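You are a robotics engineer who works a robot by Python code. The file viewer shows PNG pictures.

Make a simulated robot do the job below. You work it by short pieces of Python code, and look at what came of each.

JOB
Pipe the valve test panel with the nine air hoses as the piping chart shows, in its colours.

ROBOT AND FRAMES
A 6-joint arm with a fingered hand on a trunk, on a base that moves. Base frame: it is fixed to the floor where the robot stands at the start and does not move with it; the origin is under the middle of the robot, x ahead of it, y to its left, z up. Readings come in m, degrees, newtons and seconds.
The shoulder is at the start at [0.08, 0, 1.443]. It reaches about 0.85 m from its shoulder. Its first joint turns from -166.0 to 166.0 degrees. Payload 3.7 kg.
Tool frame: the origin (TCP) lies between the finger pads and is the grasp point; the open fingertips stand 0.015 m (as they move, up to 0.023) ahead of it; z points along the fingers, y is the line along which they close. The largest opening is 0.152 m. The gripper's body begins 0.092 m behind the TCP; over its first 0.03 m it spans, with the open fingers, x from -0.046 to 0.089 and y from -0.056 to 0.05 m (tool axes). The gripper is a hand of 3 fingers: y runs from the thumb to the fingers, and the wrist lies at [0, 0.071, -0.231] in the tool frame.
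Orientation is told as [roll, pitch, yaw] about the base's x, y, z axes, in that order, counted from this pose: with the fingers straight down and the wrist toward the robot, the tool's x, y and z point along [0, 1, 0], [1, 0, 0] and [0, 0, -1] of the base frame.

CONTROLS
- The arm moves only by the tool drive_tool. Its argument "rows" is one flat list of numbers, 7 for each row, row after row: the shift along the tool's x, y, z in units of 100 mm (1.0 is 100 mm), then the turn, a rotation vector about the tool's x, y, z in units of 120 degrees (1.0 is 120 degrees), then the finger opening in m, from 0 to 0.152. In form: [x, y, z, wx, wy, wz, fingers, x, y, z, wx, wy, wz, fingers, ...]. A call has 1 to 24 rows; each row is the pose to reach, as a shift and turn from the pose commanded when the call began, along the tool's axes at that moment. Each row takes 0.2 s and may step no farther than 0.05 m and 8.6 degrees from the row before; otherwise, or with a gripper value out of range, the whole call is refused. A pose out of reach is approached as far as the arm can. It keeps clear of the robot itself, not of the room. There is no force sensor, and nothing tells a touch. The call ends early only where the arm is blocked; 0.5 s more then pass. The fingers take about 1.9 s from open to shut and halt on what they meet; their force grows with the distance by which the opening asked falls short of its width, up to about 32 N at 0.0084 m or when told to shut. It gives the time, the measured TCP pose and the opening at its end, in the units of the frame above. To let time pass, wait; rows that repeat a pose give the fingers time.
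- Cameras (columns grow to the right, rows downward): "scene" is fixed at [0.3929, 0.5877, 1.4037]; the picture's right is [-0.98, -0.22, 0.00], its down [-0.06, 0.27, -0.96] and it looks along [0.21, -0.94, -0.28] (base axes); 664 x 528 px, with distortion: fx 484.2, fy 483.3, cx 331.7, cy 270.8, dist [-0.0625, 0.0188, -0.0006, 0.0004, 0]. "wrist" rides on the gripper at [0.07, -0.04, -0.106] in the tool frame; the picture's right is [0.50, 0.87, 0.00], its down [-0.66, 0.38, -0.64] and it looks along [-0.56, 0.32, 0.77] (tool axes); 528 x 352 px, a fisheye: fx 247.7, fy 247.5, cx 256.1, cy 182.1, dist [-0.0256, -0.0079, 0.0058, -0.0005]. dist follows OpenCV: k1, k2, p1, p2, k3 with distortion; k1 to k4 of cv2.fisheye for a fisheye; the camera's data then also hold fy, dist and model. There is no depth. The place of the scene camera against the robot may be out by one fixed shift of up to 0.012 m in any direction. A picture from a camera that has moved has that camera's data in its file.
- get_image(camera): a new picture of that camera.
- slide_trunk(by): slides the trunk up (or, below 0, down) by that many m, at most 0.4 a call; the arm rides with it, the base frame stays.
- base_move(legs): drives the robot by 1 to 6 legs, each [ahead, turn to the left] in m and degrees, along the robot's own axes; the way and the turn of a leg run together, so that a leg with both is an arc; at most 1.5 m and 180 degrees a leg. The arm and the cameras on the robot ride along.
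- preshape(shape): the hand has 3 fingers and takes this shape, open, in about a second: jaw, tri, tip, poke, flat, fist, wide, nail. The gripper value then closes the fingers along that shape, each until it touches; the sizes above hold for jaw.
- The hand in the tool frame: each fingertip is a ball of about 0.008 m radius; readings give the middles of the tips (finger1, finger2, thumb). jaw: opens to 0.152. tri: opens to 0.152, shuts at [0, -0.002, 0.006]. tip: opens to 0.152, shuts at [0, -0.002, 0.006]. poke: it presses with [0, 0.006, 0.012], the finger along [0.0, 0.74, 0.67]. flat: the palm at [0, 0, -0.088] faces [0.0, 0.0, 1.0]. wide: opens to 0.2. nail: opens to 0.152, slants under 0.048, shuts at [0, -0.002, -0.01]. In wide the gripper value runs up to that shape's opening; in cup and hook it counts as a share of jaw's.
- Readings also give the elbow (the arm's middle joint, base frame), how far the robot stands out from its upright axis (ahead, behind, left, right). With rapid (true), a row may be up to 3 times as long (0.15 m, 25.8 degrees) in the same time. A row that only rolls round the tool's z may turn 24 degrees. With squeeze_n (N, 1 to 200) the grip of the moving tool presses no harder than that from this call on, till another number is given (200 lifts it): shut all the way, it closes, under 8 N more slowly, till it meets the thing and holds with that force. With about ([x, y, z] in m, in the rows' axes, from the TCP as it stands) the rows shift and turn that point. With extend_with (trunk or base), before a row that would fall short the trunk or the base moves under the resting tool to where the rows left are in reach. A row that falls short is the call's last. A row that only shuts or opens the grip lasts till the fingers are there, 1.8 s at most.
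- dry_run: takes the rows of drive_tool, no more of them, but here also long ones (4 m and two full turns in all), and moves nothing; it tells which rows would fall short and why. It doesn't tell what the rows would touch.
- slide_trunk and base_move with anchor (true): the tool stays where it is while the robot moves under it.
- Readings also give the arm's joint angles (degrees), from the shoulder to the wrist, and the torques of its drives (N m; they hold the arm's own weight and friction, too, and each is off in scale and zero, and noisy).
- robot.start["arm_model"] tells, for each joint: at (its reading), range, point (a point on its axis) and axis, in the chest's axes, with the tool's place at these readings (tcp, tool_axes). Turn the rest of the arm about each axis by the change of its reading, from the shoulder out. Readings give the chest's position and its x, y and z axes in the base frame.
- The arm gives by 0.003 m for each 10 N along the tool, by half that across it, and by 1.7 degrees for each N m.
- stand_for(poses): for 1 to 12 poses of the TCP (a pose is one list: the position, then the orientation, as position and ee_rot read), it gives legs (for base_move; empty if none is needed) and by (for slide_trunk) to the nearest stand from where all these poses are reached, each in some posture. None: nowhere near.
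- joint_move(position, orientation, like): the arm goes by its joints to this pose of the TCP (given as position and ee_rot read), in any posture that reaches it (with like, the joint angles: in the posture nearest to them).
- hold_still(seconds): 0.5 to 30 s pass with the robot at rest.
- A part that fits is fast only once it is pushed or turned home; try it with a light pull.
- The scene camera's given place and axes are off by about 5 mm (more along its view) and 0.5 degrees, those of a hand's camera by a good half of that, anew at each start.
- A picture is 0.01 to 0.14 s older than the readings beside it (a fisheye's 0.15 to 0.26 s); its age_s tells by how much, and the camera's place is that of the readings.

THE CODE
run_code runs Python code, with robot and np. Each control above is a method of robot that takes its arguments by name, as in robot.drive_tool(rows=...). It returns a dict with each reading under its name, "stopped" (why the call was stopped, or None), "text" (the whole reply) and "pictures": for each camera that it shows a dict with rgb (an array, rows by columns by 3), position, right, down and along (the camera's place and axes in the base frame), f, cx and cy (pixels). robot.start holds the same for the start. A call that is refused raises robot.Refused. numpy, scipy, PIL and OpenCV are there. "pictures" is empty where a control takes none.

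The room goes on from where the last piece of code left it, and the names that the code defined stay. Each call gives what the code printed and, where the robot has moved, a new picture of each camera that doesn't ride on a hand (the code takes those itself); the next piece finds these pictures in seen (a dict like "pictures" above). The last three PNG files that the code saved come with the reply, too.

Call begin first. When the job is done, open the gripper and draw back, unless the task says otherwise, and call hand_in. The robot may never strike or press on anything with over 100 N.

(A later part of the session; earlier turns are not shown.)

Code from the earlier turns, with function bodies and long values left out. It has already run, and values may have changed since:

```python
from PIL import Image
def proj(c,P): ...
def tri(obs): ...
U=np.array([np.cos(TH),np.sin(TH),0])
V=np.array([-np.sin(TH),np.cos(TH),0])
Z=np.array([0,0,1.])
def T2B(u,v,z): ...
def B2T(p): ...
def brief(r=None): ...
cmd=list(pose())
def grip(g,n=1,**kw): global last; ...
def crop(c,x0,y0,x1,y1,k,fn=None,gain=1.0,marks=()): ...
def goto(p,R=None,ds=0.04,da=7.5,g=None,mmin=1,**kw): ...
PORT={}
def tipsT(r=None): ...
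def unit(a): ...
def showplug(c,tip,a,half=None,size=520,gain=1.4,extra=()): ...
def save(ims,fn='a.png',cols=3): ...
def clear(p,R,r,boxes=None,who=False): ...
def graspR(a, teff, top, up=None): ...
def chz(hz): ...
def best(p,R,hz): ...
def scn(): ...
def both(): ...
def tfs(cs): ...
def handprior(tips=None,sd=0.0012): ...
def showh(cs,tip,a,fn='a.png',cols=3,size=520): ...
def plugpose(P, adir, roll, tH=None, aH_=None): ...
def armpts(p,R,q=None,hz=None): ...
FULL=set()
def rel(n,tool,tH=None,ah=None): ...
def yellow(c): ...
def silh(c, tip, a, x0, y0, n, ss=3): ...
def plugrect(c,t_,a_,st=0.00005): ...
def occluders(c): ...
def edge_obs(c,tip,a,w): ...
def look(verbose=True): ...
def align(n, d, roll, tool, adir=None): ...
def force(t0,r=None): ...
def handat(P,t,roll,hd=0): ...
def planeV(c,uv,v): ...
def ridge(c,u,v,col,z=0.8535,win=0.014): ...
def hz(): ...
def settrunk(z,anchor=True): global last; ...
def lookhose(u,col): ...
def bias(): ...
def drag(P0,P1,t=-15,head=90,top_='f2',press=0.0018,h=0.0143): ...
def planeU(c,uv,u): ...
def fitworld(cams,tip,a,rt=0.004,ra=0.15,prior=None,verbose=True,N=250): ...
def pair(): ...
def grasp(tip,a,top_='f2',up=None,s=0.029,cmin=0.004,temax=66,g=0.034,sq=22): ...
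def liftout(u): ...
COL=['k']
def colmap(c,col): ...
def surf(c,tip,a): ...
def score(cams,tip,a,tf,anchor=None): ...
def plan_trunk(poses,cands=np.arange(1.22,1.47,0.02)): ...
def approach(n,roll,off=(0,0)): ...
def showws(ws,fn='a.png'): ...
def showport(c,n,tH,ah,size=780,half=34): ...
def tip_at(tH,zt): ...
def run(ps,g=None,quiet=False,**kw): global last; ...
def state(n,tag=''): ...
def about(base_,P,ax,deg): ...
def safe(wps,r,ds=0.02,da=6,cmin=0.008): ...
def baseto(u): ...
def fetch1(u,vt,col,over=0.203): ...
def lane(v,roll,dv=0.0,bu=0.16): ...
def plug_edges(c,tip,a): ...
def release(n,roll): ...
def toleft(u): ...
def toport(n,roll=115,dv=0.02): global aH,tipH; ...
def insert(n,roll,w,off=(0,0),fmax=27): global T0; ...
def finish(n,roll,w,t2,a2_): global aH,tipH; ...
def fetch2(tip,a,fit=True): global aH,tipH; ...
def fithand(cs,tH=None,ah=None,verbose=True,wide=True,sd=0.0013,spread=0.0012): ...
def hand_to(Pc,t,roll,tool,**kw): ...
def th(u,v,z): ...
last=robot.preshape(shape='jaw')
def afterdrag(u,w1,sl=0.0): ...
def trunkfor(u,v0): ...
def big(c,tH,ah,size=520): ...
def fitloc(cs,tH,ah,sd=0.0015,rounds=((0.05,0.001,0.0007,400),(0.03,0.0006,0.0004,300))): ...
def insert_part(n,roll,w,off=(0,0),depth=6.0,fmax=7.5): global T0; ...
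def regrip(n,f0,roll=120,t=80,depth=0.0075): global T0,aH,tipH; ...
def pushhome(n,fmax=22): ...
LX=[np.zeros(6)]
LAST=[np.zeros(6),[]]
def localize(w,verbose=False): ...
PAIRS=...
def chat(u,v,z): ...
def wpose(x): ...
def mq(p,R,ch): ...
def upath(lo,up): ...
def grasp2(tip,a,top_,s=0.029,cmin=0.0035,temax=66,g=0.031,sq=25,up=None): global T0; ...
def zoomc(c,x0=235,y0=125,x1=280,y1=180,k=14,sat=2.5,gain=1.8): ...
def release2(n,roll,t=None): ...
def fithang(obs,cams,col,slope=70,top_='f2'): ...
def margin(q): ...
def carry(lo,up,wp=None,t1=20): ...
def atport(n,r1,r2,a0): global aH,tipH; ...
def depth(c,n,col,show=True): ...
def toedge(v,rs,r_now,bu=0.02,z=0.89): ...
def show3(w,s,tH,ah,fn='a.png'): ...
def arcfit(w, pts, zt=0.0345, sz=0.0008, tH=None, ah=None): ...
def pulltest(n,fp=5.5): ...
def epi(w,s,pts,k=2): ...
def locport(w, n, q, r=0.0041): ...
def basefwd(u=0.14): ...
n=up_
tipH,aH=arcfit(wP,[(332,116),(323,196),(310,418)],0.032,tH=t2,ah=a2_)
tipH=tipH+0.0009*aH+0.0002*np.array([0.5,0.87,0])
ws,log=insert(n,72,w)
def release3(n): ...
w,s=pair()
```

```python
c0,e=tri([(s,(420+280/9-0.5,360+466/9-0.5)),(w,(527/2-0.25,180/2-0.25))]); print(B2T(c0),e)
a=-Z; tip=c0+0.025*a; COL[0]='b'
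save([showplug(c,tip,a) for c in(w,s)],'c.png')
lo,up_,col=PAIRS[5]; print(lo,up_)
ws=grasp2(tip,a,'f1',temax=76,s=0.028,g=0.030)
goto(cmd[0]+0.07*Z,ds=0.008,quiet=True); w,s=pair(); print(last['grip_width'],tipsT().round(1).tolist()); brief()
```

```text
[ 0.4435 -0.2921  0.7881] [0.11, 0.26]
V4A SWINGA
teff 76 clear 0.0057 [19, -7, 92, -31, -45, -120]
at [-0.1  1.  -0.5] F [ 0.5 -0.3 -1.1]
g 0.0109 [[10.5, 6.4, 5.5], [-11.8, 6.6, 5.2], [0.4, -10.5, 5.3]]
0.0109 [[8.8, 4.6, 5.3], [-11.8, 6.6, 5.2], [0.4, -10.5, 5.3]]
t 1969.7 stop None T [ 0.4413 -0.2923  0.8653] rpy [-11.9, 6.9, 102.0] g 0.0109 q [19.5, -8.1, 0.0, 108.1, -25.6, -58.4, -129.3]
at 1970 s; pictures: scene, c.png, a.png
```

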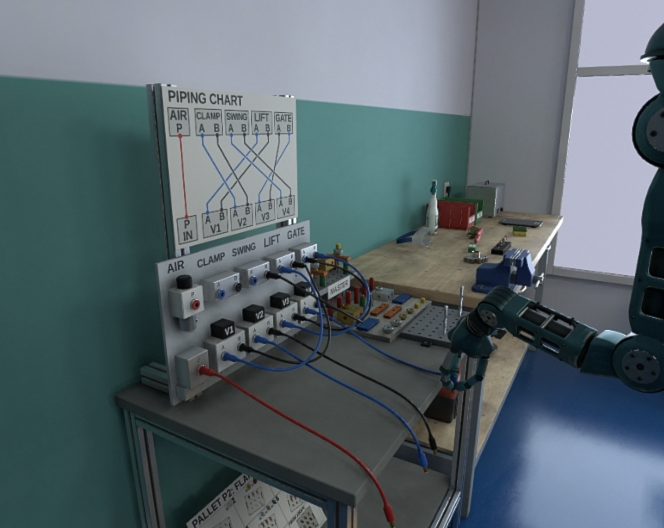

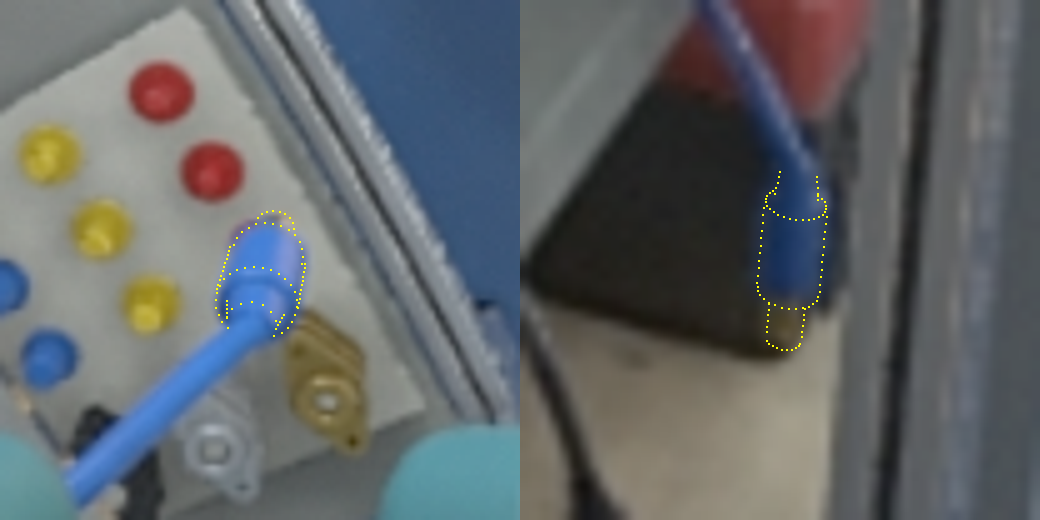

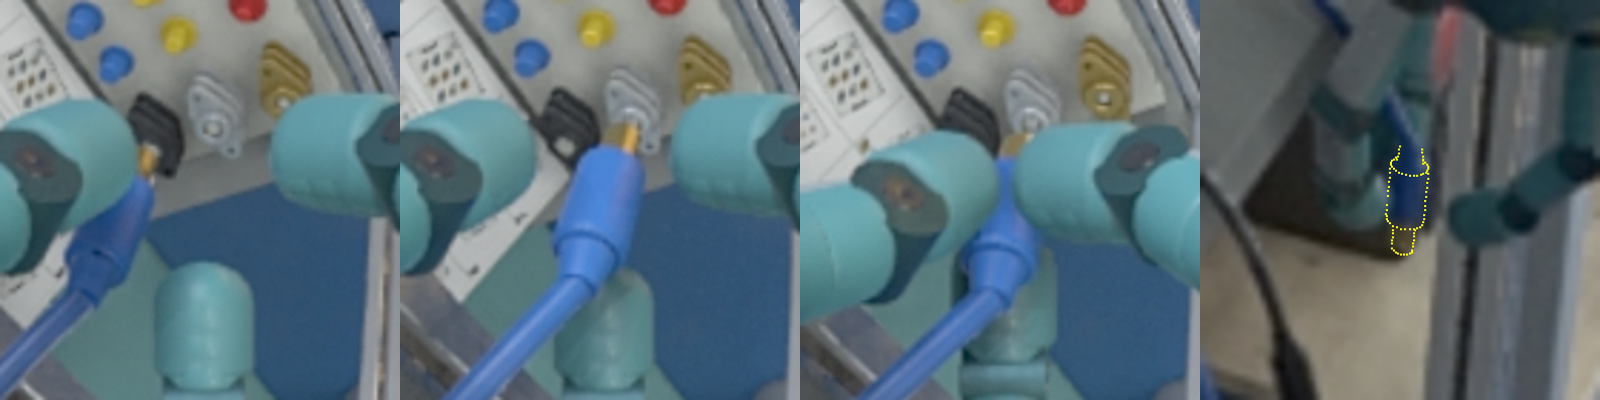

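```python
def carryL(v0,v1):
    wp=[None,(0.465,v0+0.008,0.905,0,18,205),(0.51,v0+0.04,0.97,0,34,175),(0.59,v0+0.08,1.04,0,58,125),(0.68,0.25*(v0+0.08)+0.75*v1,1.115,0,75,85)]
    safe([wpose(wp[1])],0.013,ds=0.012,da=5,cmin=0.005); settrunk(1.47)
    safe([wpose(x) for x in wp[2:4]],0.013,ds=0.012,da=5); w1,s1=pair()
    safe([wpose(wp[4])],0.013,ds=0.012,da=5); basefwd()
    safe([handat(T2B(0.75,v1-0.008,1.128),82,45)],0.013,ds=0.012,da=5); wP,sP=look(); print(last['grip_width'],tipsT().round(1).tolist())
    save([np.array(crop(x,180,210,460,430,3,None,1.5)) for x in(s1,sP)],'b.png')
    return wP,sP
n=up_; wP,sP=carryL(-0.295,PORT[n]@V)
tipH=np.array([0.0,0.003,0.033]); aH=unit([0.02,0.04,1])
t2,a2_=fitloc([wP,sP],tipH,aH); save([big(c,t2,a2_,560) for c in(wP,sP)]+[np.array(Image.fromarray(zoomc(wP,230,125,285,180,10,2.0)).resize((560,560)))],'a.png')
```

```text
base T [ 0.1387 -0.1516  0.    ] -17.0 None
t 1984.4 stop None T [ 0.6731 -0.1452  1.1179] rpy [18.2, -74.1, -35.8] g 0.0109 q [1.1, -2.6, 0.0, 128.1, 3.7, -90.5, 3.3]
drift [-1.0747 -1.6717  1.3471]
   loc ['SWINGA', 'CLAMPB'] [-0.15  0.16 -0.43] [0.01 0.01 0.  ] res 0.04
0.0109 [[8.8, 4.6, 5.3], [-11.8, 6.6, 5.2], [0.0, -9.1, 3.7]]
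start 66.1
   fit 117.6 [ 1.7  3.6 30.7] [0.123 0.061 0.991]
   fit 116.8 [ 1.4  3.8 31.4] [0.125 0.054 0.991]
   fit 116.5 [ 2.   3.5 30.2] [0.123 0.07  0.99 ]
   fit 116.4 [ 2.   3.5 30.3] [0.123 0.069 0.99 ]
at 1987 s; pictures: scene, b.png, a.png
```

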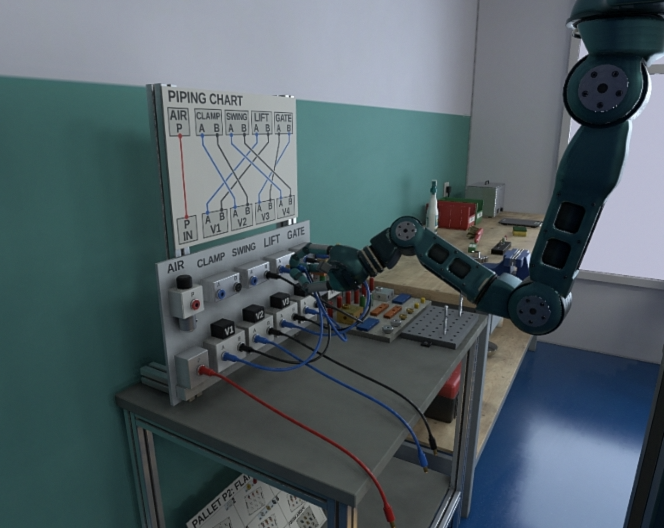

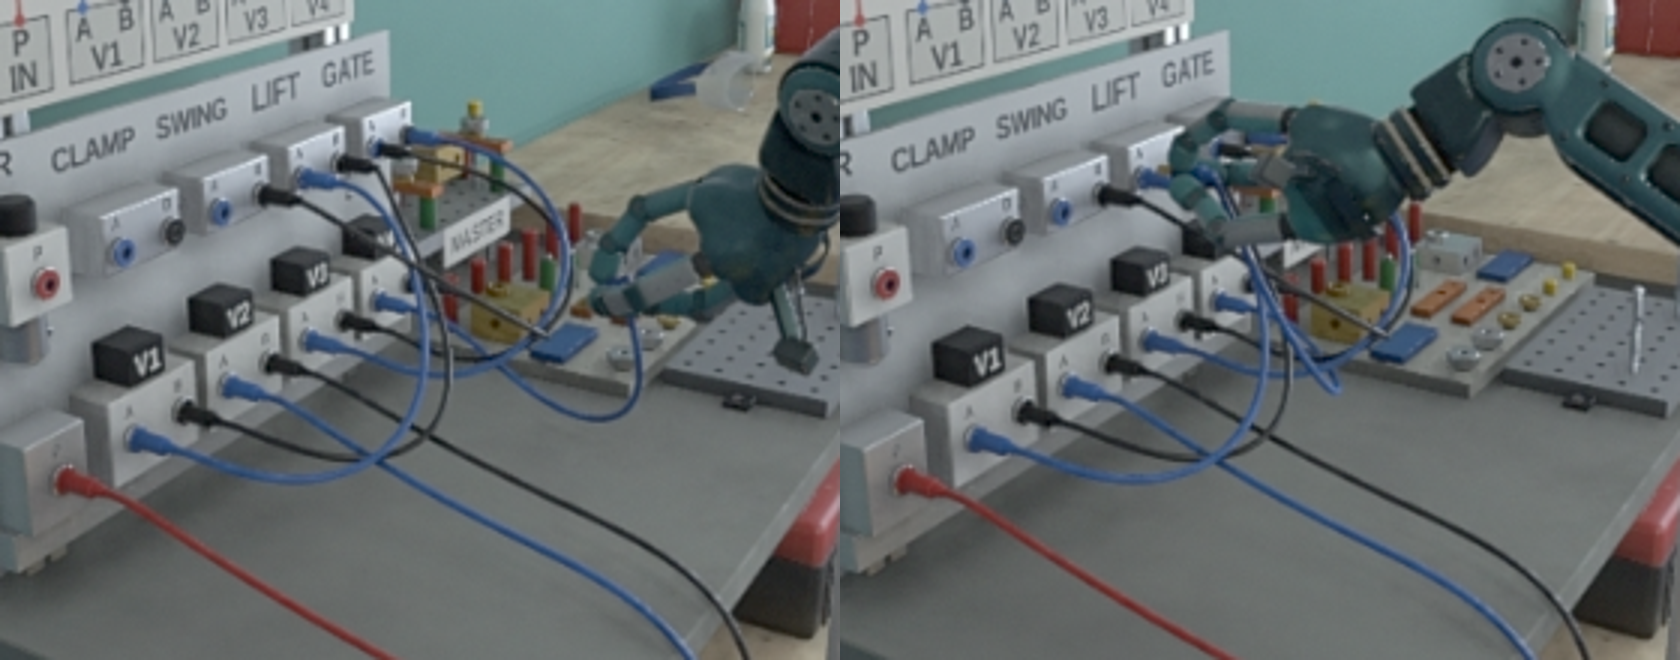

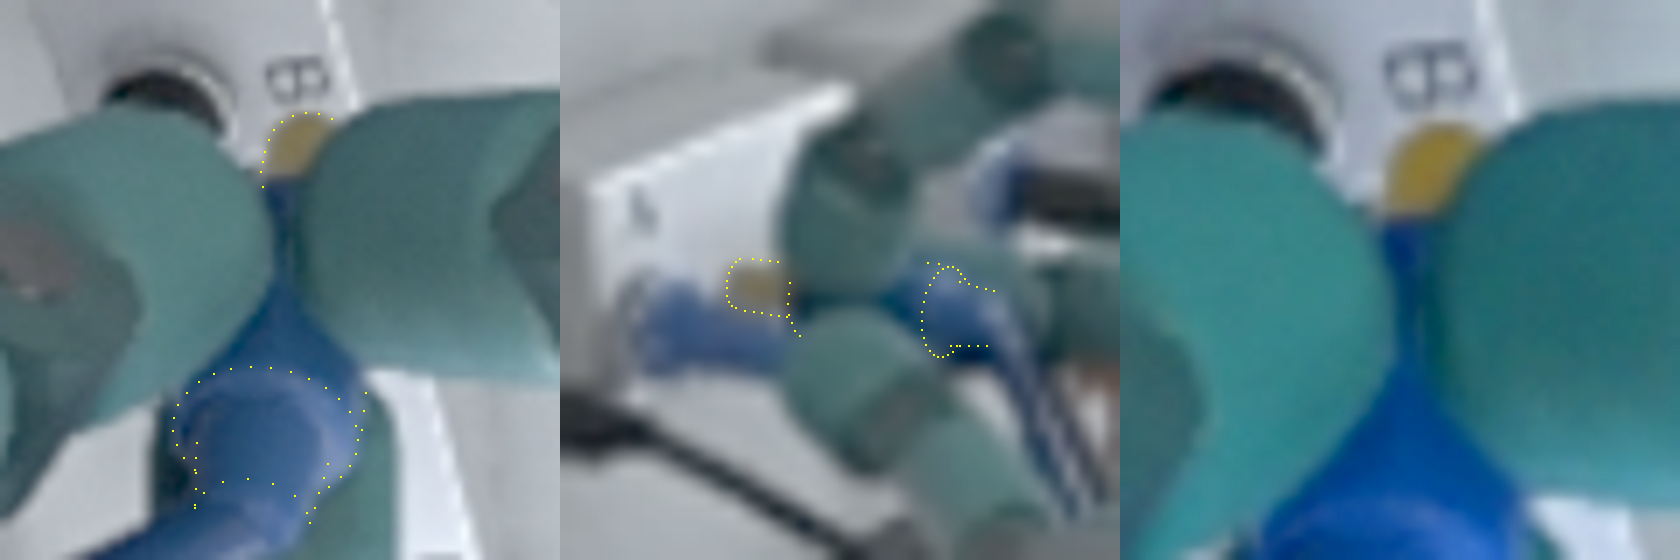

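```python
tipH,aH=t2,a2_
safe([plugpose(PORT[n]-0.05*U+0.02*Z,U,62),plugpose(PORT[n]-0.020*U+0.001*Z,U,66)],0.013,ds=0.01,da=5); w,s=look(); LX[0]=LAST[0]
t2,a2_=fitloc([w,s,sP],tipH,aH); print(rel(n,w['tool'],t2,a2_)); show3(w,s,t2,a2_); crop(s,200,210,440,400,4,'b.png',1.5); print(last['grip_width'],tipsT().round(1).tolist())
print(clear(*plugpose(PORT[n]+0.013*U,U,66),0.013,who=True))
```

```text
loc ['SWINGA', 'CLAMPB'] [-0.21  0.46 -0.25] [-0.02  0.01  0.  ] res 0.05
start 160.4
   fit 161.6 [ 1.2  3.8 31.6] [0.132 0.05  0.99 ]
   fit 161.4 [ 1.2  3.8 31.6] [0.132 0.048 0.99 ]
   fit 161.3 [ 1.2  3.8 31.5] [0.127 0.056 0.99 ]
   fit 160.8 [ 1.2  3.8 31.6] [0.132 0.049 0.99 ]
(array([-18.91,  -1.14,  -0.71]), (0.4, -0.7))
0.0109 [[8.8, 4.6, 5.3], [-11.8, 6.6, 5.2], [0.0, -9.1, 3.7]]
(np.float64(0.006970912765403079), 3, 0)
at 1990 s; pictures: scene, a.png, b.png
```

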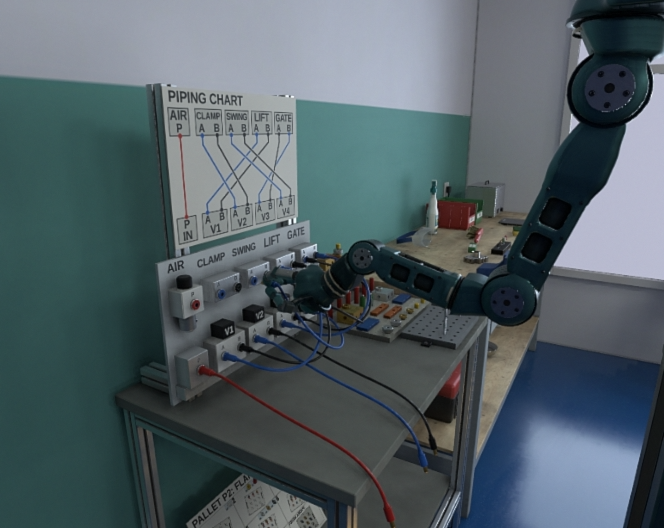

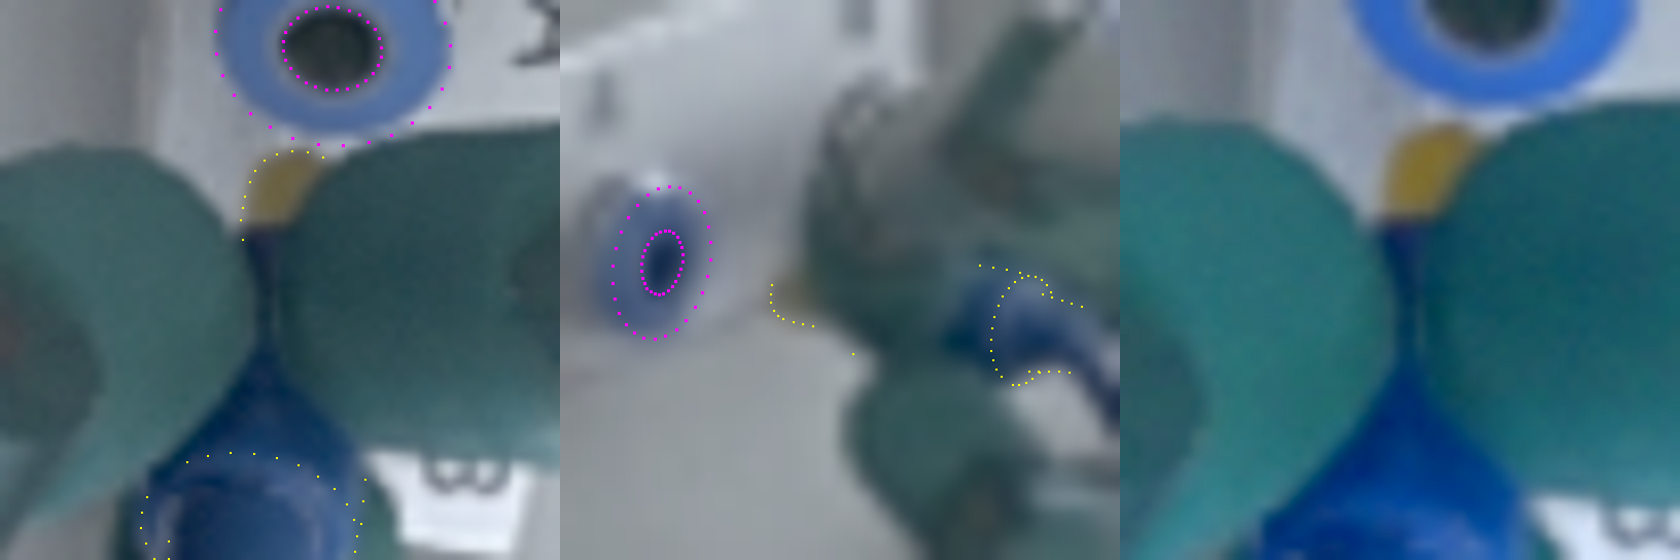

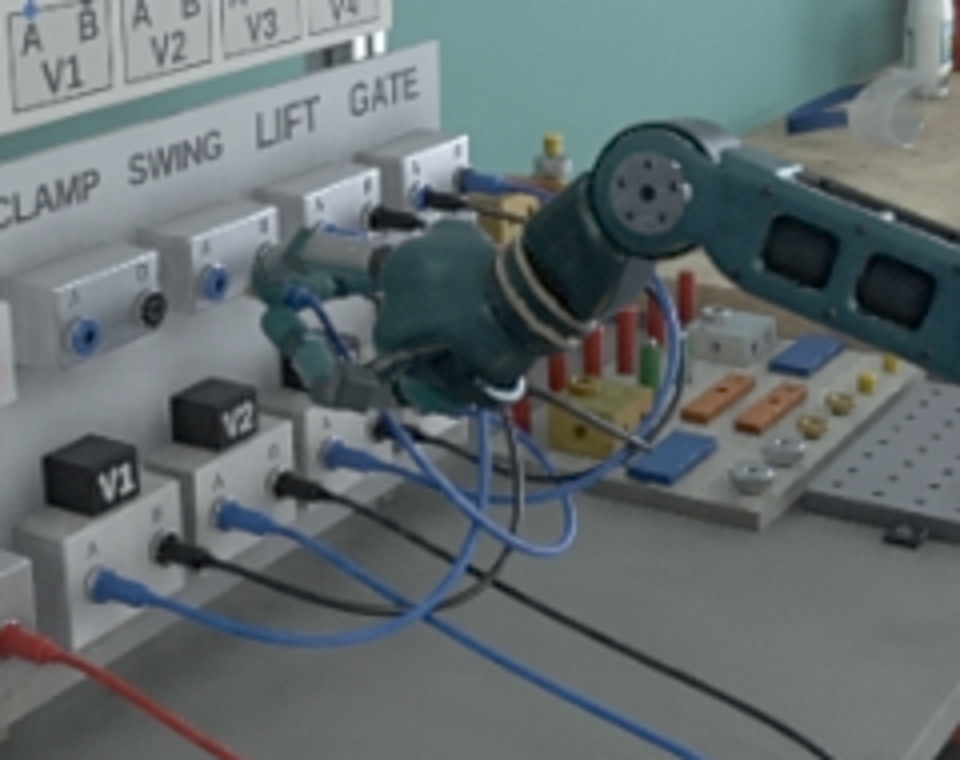

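```python
tipH=0.5*(tipH+t2); aH=unit(aH+a2_)
ws,log=insert(n,66,w); showws(ws); print(tipsT().round(1).tolist())
if log[-1][0]>11 and log[-1][1]>18 and pulltest(n): w,s=release3(n); print(depth(w,n,'b'))
```

```text
at -4 (array([-4.11, -0.08,  0.63]), (0.1, 0.2))
[(0.5, 1), (2.0, 1), (3.6, 3), (4.2, 5), (6.5, 4), (7.3, 8), (8.9, 9), (9.4, 12), (9.3, 13), (10.1, 15), (14.4, 13), (14.7, 16), (14.8, 19), (14.8, 25)] last [14.85  0.36 -0.11] [25.  -0.7 -3.3] 0.0114
[[8.8, 4.9, 3.4], [-11.8, 6.6, 5.2], [0.2, -8.9, 3.7]]
   rest [14.32  0.31 -0.01] (0.0, 0.3) F [ 7.5 -0.8 -1.3] 0.0113
   pull [14.17  0.26  0.09] (0.1, 0.3) F [ 2.8 -1.4 -0.1] 0.0113
   pull [14.08  0.09  0.05] (0.1, 0.4) F [-1.9 -1.6 -0.9] 0.0114
   pull [13.53  0.1   0.15] (0.1, 0.4) F [-4.5 -1.5 -0.7] 0.011
   pull [13.36  0.05  0.22] (0.1, 0.4) F [-5.1 -0.9 -1. ] 0.0109
   pull [12.06 -0.01  0.27] (0.1, 0.4) F [-9.3 -1.2 -0.2] 0.0109
   repush [14.48  0.29 -0.1 ] (0.0, 0.2) F [18.2 -1.2 -2.1] 0.0117
HOLDS
(np.float64(15.0), np.float64(57.8))
at 2025 s; pictures: scene, a.png, c.png, b.png
```

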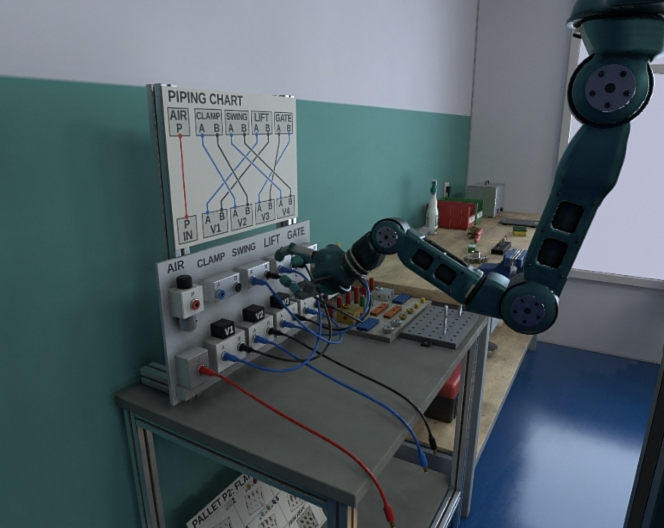

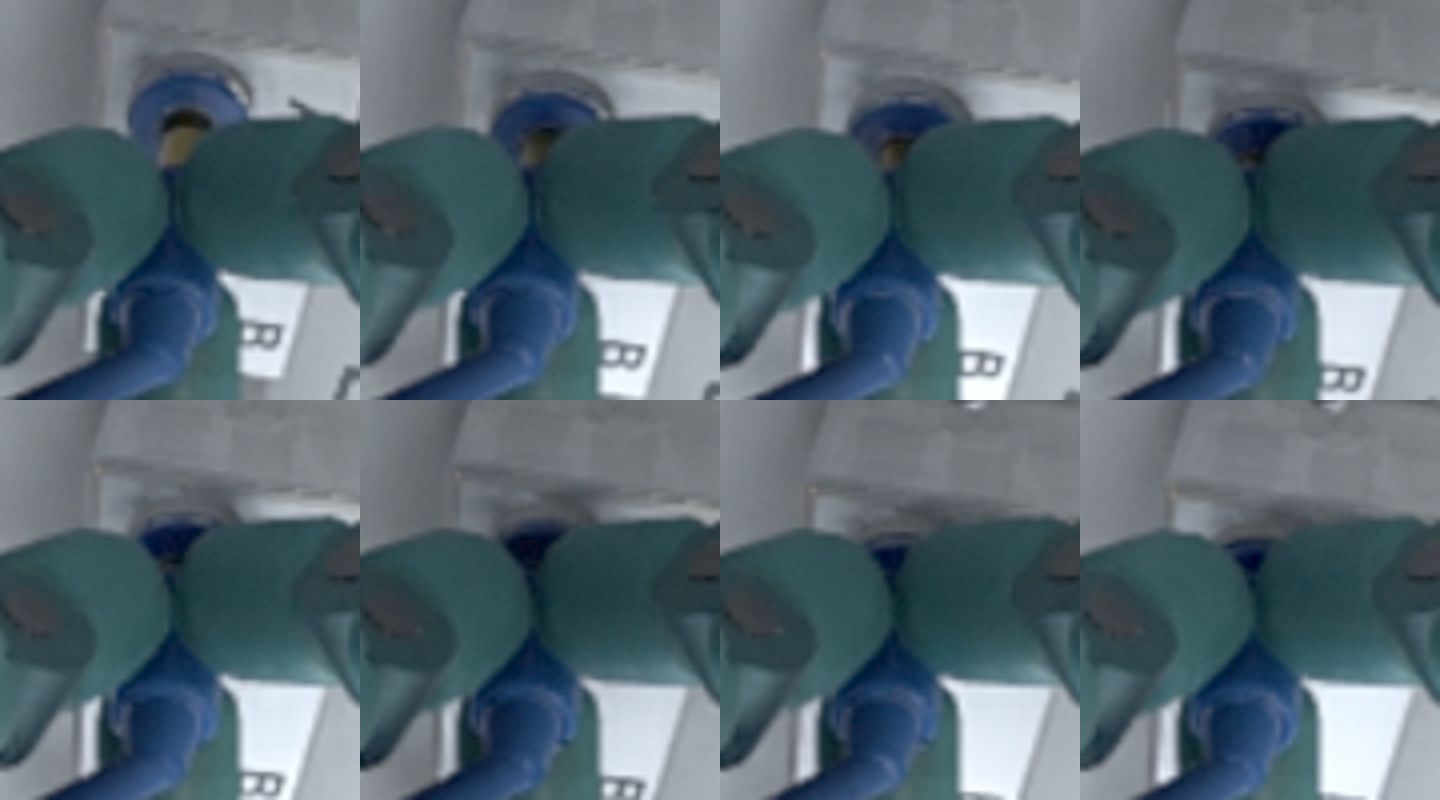

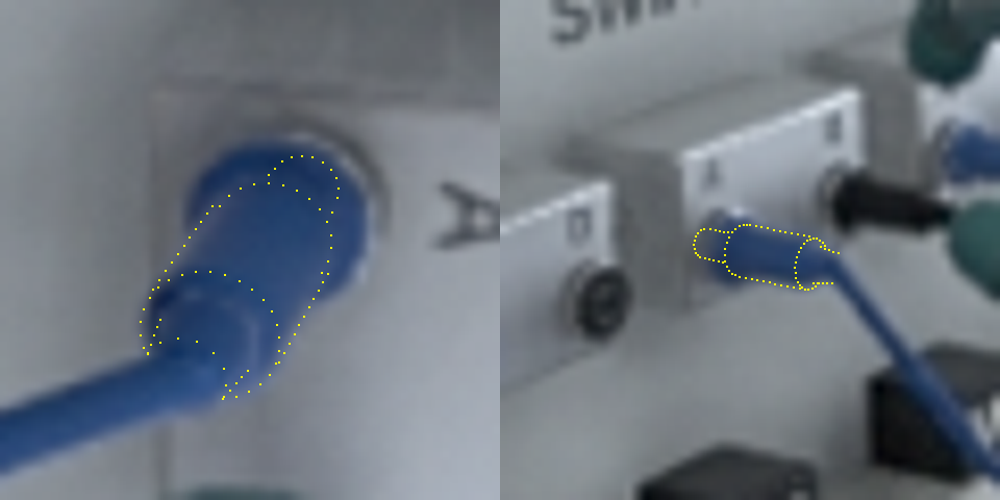

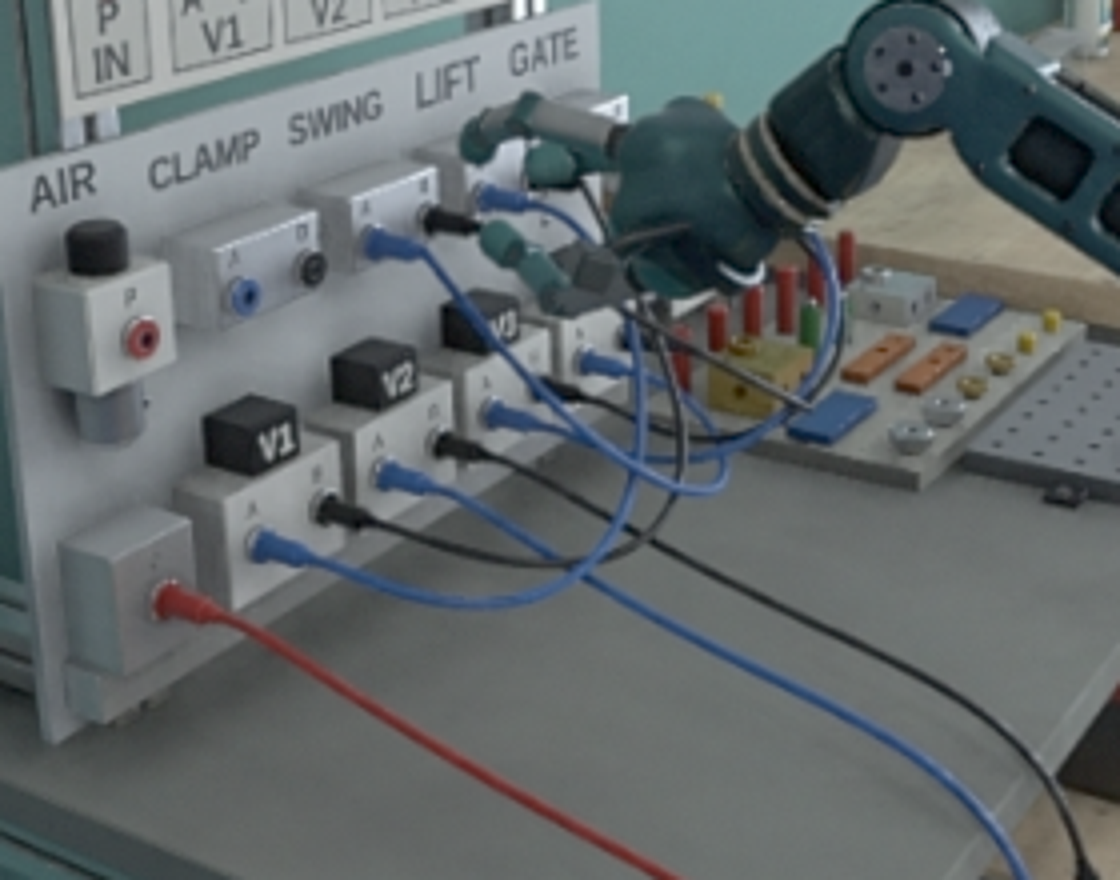

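```python
safe([handat(PORT[n]-0.11*U+0.075*Z,78,80)],0.027)
w,s=toedge(-0.15,210,72,bu=0.03); brief()
Image.fromarray(w['rgb']).resize((1056,704)).save('b.png'); crop(s,400,400,480,490,9,'a.png',1.7)
```

```text
base T [ 0.0296 -0.1527  0.    ] -16.8 None
t 2029.1 stop None T [ 0.6326 -0.131   1.1508] rpy [-44.4, -67.0, 29.3] g 0.0371 q [-6.6, 11.3, 0.0, 119.2, -14.6, -96.6, -8.5]
t 2034.1 stop None T [ 0.4382 -0.151   0.8965] rpy [-7.2, 4.0, 102.6] g 0.0371 q [-12.6, -5.1, 0.0, 102.2, -40.6, -78.4, -102.7]
at 2034 s; pictures: scene, b.png, a.png
```

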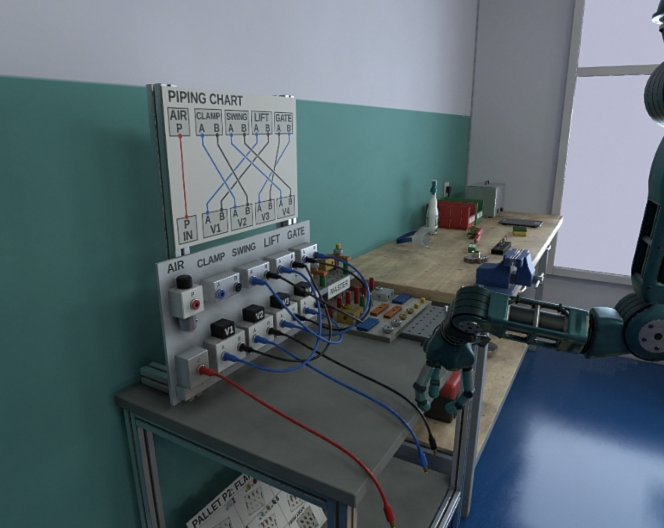

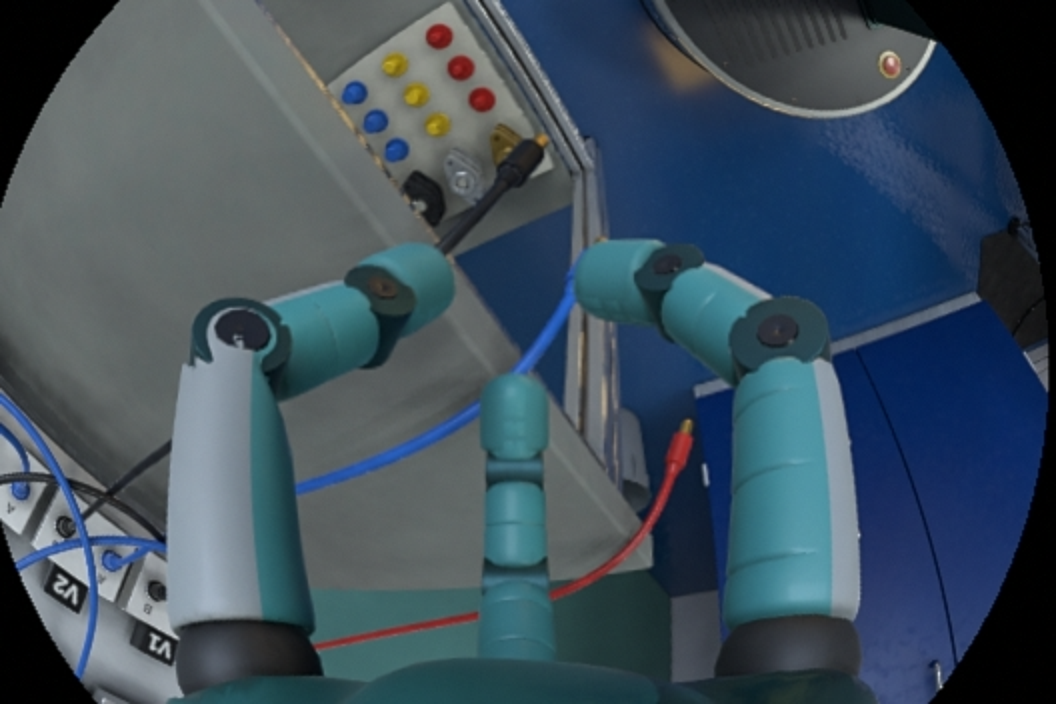

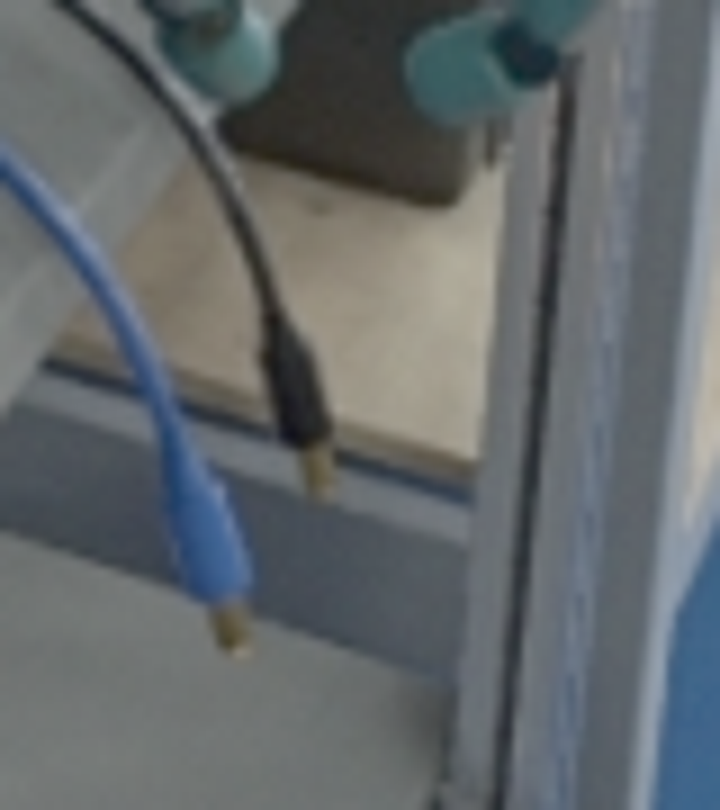

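```python
tip,a=fithang([(s,(400+297/9-0.5,400+395/9-0.5)),(w,(522/2-0.25,163/2-0.25))],[w,s],'k',69,'f1')
```

```text
sleeve [ 0.4422 -0.1613  0.7853] [0.15, 0.34]
   fit 139.9 [ 0.4337 -0.162   0.7632] (-179.7, -67.8) {'n': [93, 85], 'rms': 0.6485051000828427}
   fit 139.8 [ 0.4336 -0.162   0.7633] (179.8, -67.5) {'n': [88, 83], 'rms': 0.6102559967253978}
   fit 139.8 [ 0.4336 -0.1619  0.7633] (178.8, -67.4) {'n': [81, 82], 'rms': 0.5580655981622822}
52 (np.float64(0.005816002966698163), 0, 53) [-11, -5, 77, -53, -55, -78]
58 (np.float64(0.0012791956593805158), 0, 55) [-10, -2, 76, -48, -59, -86]
64 (np.float64(-0.0031217596102399055), 0, 34) [-9, 2, 73, -44, -63, -93]
70 (np.float64(-0.007243365549166259), 0, 34) [-9, 6, 69, -41, -67, -98]
at 2034 s; pictures: a.png
```

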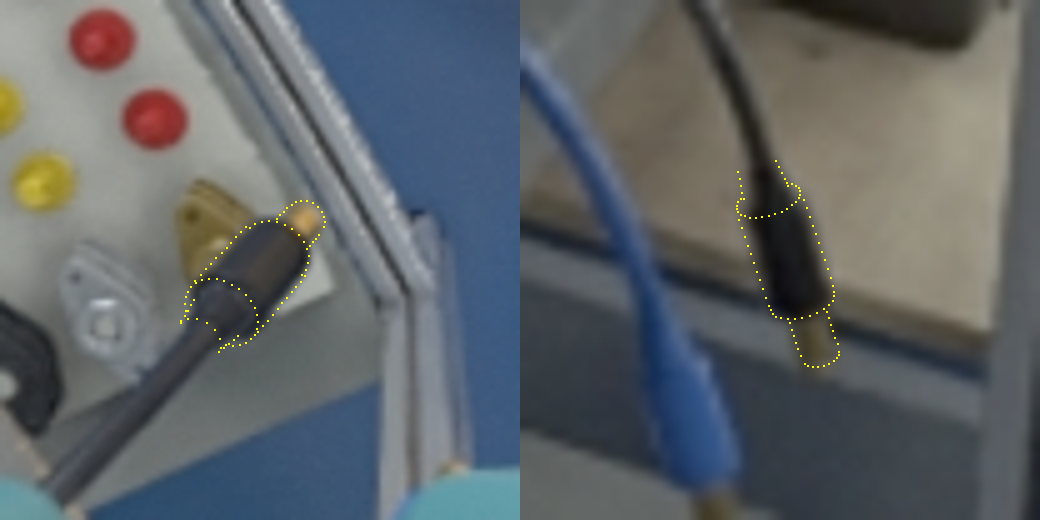

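```python
c0=tip-0.025*a; a=unit(-U*np.cos(np.radians(70))-Z*np.sin(np.radians(70))); tip=c0+0.025*a-0.002*U
lo,up_,col=PAIRS[6]; print(lo,up_)
ws=grasp2(tip,a,'f1',temax=72,s=0.028,g=0.029,cmin=0.003)
goto(cmd[0]+0.075*Z,ds=0.008,quiet=True); w,s=pair(); print(last['grip_width'],tipsT().round(1).tolist()); brief()
```

```text
V2B CLAMPB
teff 61 clear 0.0033 [-10, -2, 76, -47, -59, -87]
at [-0.4  2.   1.3] F [0.1 0.1 0.2]
g 0.0102 [[9.1, 5.5, 3.8], [-12.0, 6.9, 5.0], [0.1, -9.2, 3.8]]
0.0097 [[9.1, 5.5, 3.8], [-10.8, 5.8, 4.4], [0.7, -9.2, 4.8]]
t 2045.0 stop None T [ 0.4405 -0.1606  0.871 ] rpy [-7.6, 4.5, 102.5] g 0.0097 q [-10.6, -5.1, 0.0, 96.7, -41.4, -72.4, -100.1]
at 2045 s; pictures: scene, a.png
```

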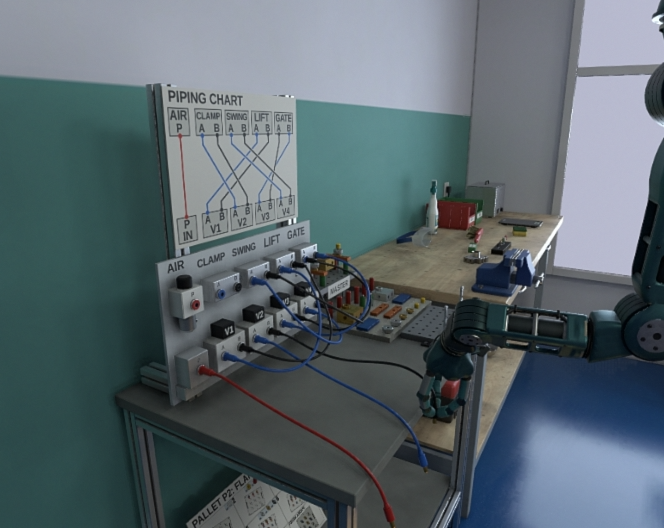

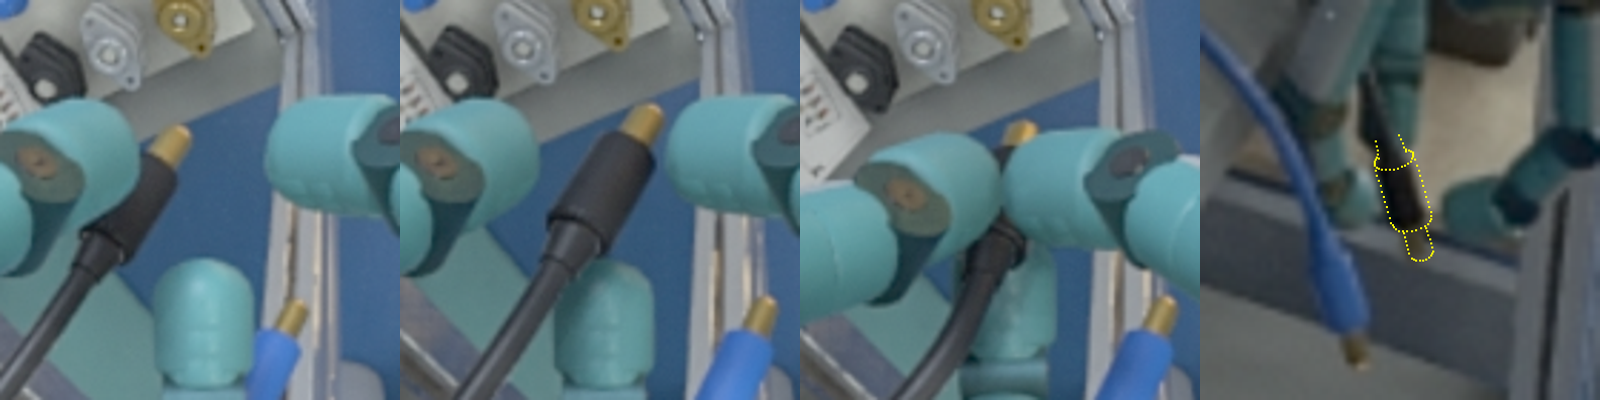

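```python
n=up_; wP,sP=carryL(-0.165,PORT[n]@V)
tipH=np.array([0.002,0.003,0.034]); aH=unit([0.1,0.06,1])
t2,a2_=fitloc([wP,sP],tipH,aH); save([big(c,t2,a2_,560) for c in(wP,sP)]+[np.array(Image.fromarray(zoomc(wP,230,125,285,180,10,2.0)).resize((560,560)))],'a.png')
```

```text
base T [ 0.1387 -0.1495  0.    ] -16.7 None
t 2057.6 stop None T [ 0.6731 -0.0711  1.1174] rpy [17.9, -74.6, -35.5] g 0.0101 q [-15.7, -1.7, 0.0, 126.7, -6.1, -90.0, 16.7]
drift [-1.1241  0.1426  0.8471]
   loc ['CLAMPB', 'CLAMPA'] [-0.24 -0.08 -0.62] [-0.02  0.03  0.01] res 0.1
0.0102 [[9.1, 5.5, 3.8], [-10.8, 5.8, 4.4], [0.7, -9.2, 4.8]]
start 75.9
   fit 97.5 [ 4.6  3.7 33.7] [0.235 0.098 0.967]
   fit 95.5 [ 2.5  4.1 33.9] [0.141 0.11  0.984]
   fit 94.9 [ 1.9  4.4 34.7] [0.109 0.125 0.986]
   fit 94.3 [ 4.3  3.2 33.6] [0.222 0.084 0.971]
at 2061 s; pictures: scene, b.png, a.png
```

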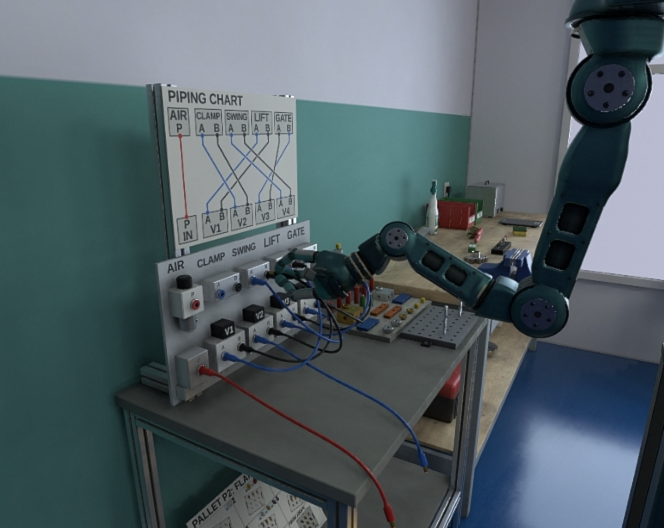

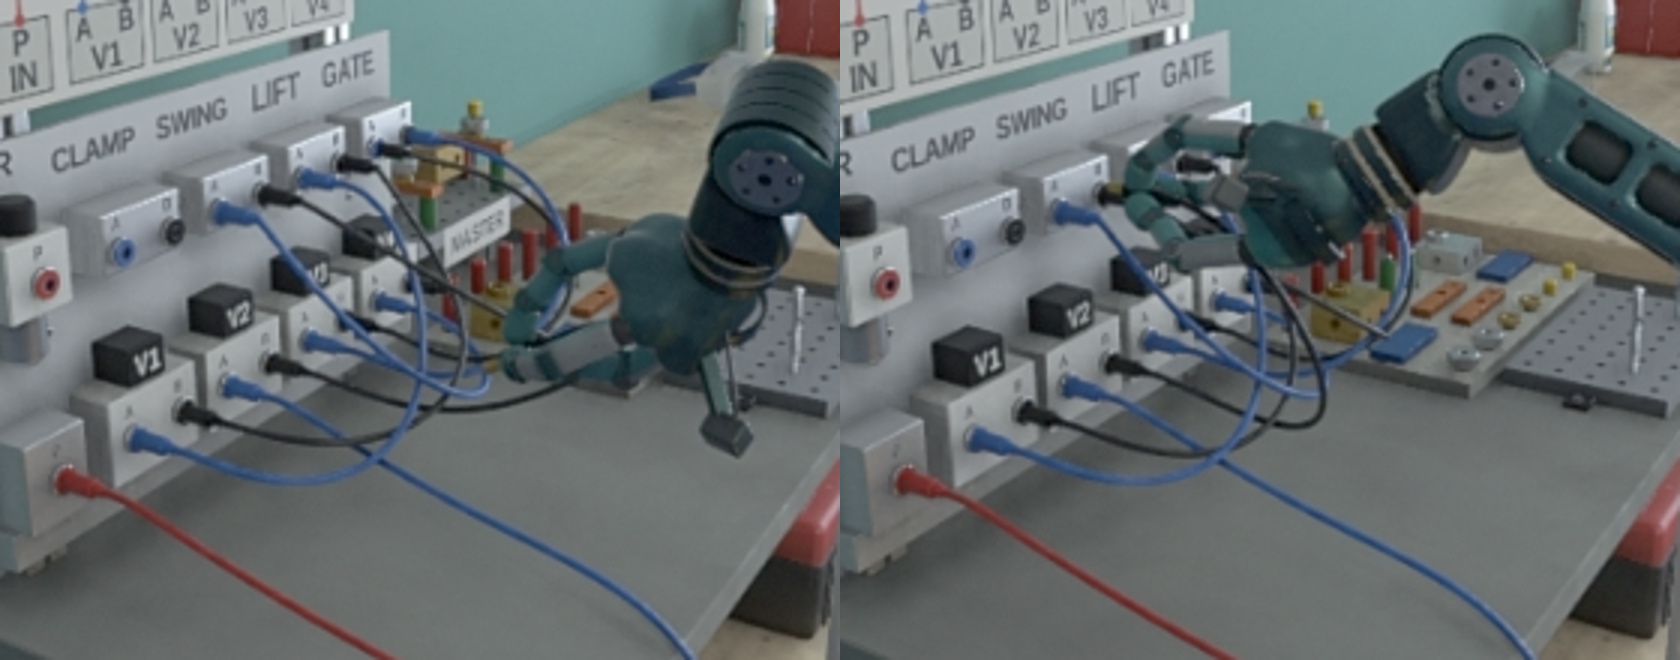

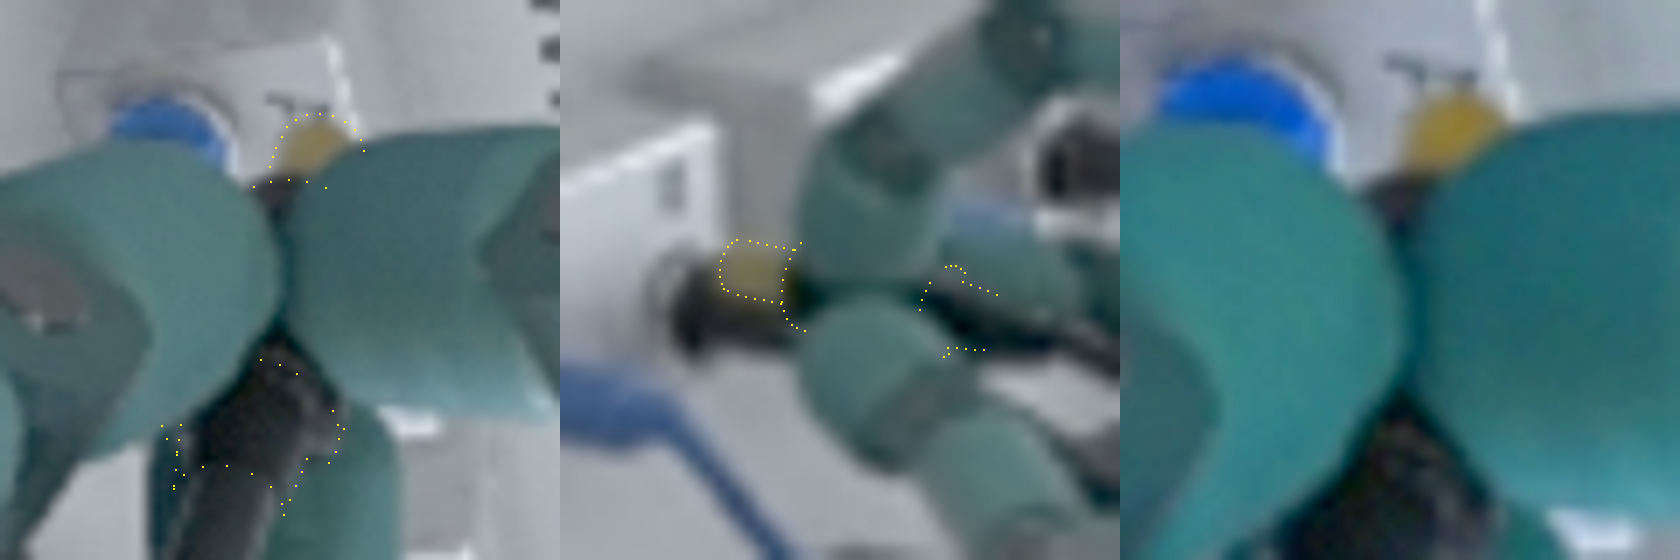

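```python
tipH,aH=t2,a2_
safe([plugpose(PORT[n]-0.05*U+0.02*Z,U,55),plugpose(PORT[n]-0.020*U+0.001*Z,U,58)],0.013,ds=0.01,da=5); w,s=look(); LX[0]=LAST[0]
t2,a2_=fitloc([w,s,sP],tipH,aH); print(rel(n,w['tool'],t2,a2_)); show3(w,s,t2,a2_); crop(s,180,210,420,400,4,'b.png',1.5); print(last['grip_width'],tipsT().round(1).tolist())
print(clear(*plugpose(PORT[n]+0.013*U,U,60),0.013,who=True))
```

```text
loc ['CLAMPB', 'CLAMPA'] [ 0.29  0.46 -0.5 ] [0.02 0.   0.01] res 0.07
start 115.4
   fit 123.4 [ 4.5  3.  33.3] [0.191 0.057 0.98 ]
   fit 123.1 [ 4.2  2.4 33.2] [0.202 0.066 0.977]
   fit 122.4 [ 5.1  4.4 33.1] [0.291 0.127 0.948]
   fit 122.1 [ 4.  3. 33.] [0.182 0.056 0.982]
(array([-20.55,   1.9 ,   0.62]), (4.0, 0.6))
0.0106 [[8.6, 5.0, 3.8], [-10.3, 5.7, 3.8], [0.7, -9.2, 4.8]]
(np.float64(0.00966712149064509), 3, 0)
at 2064 s; pictures: scene, a.png, b.png
```

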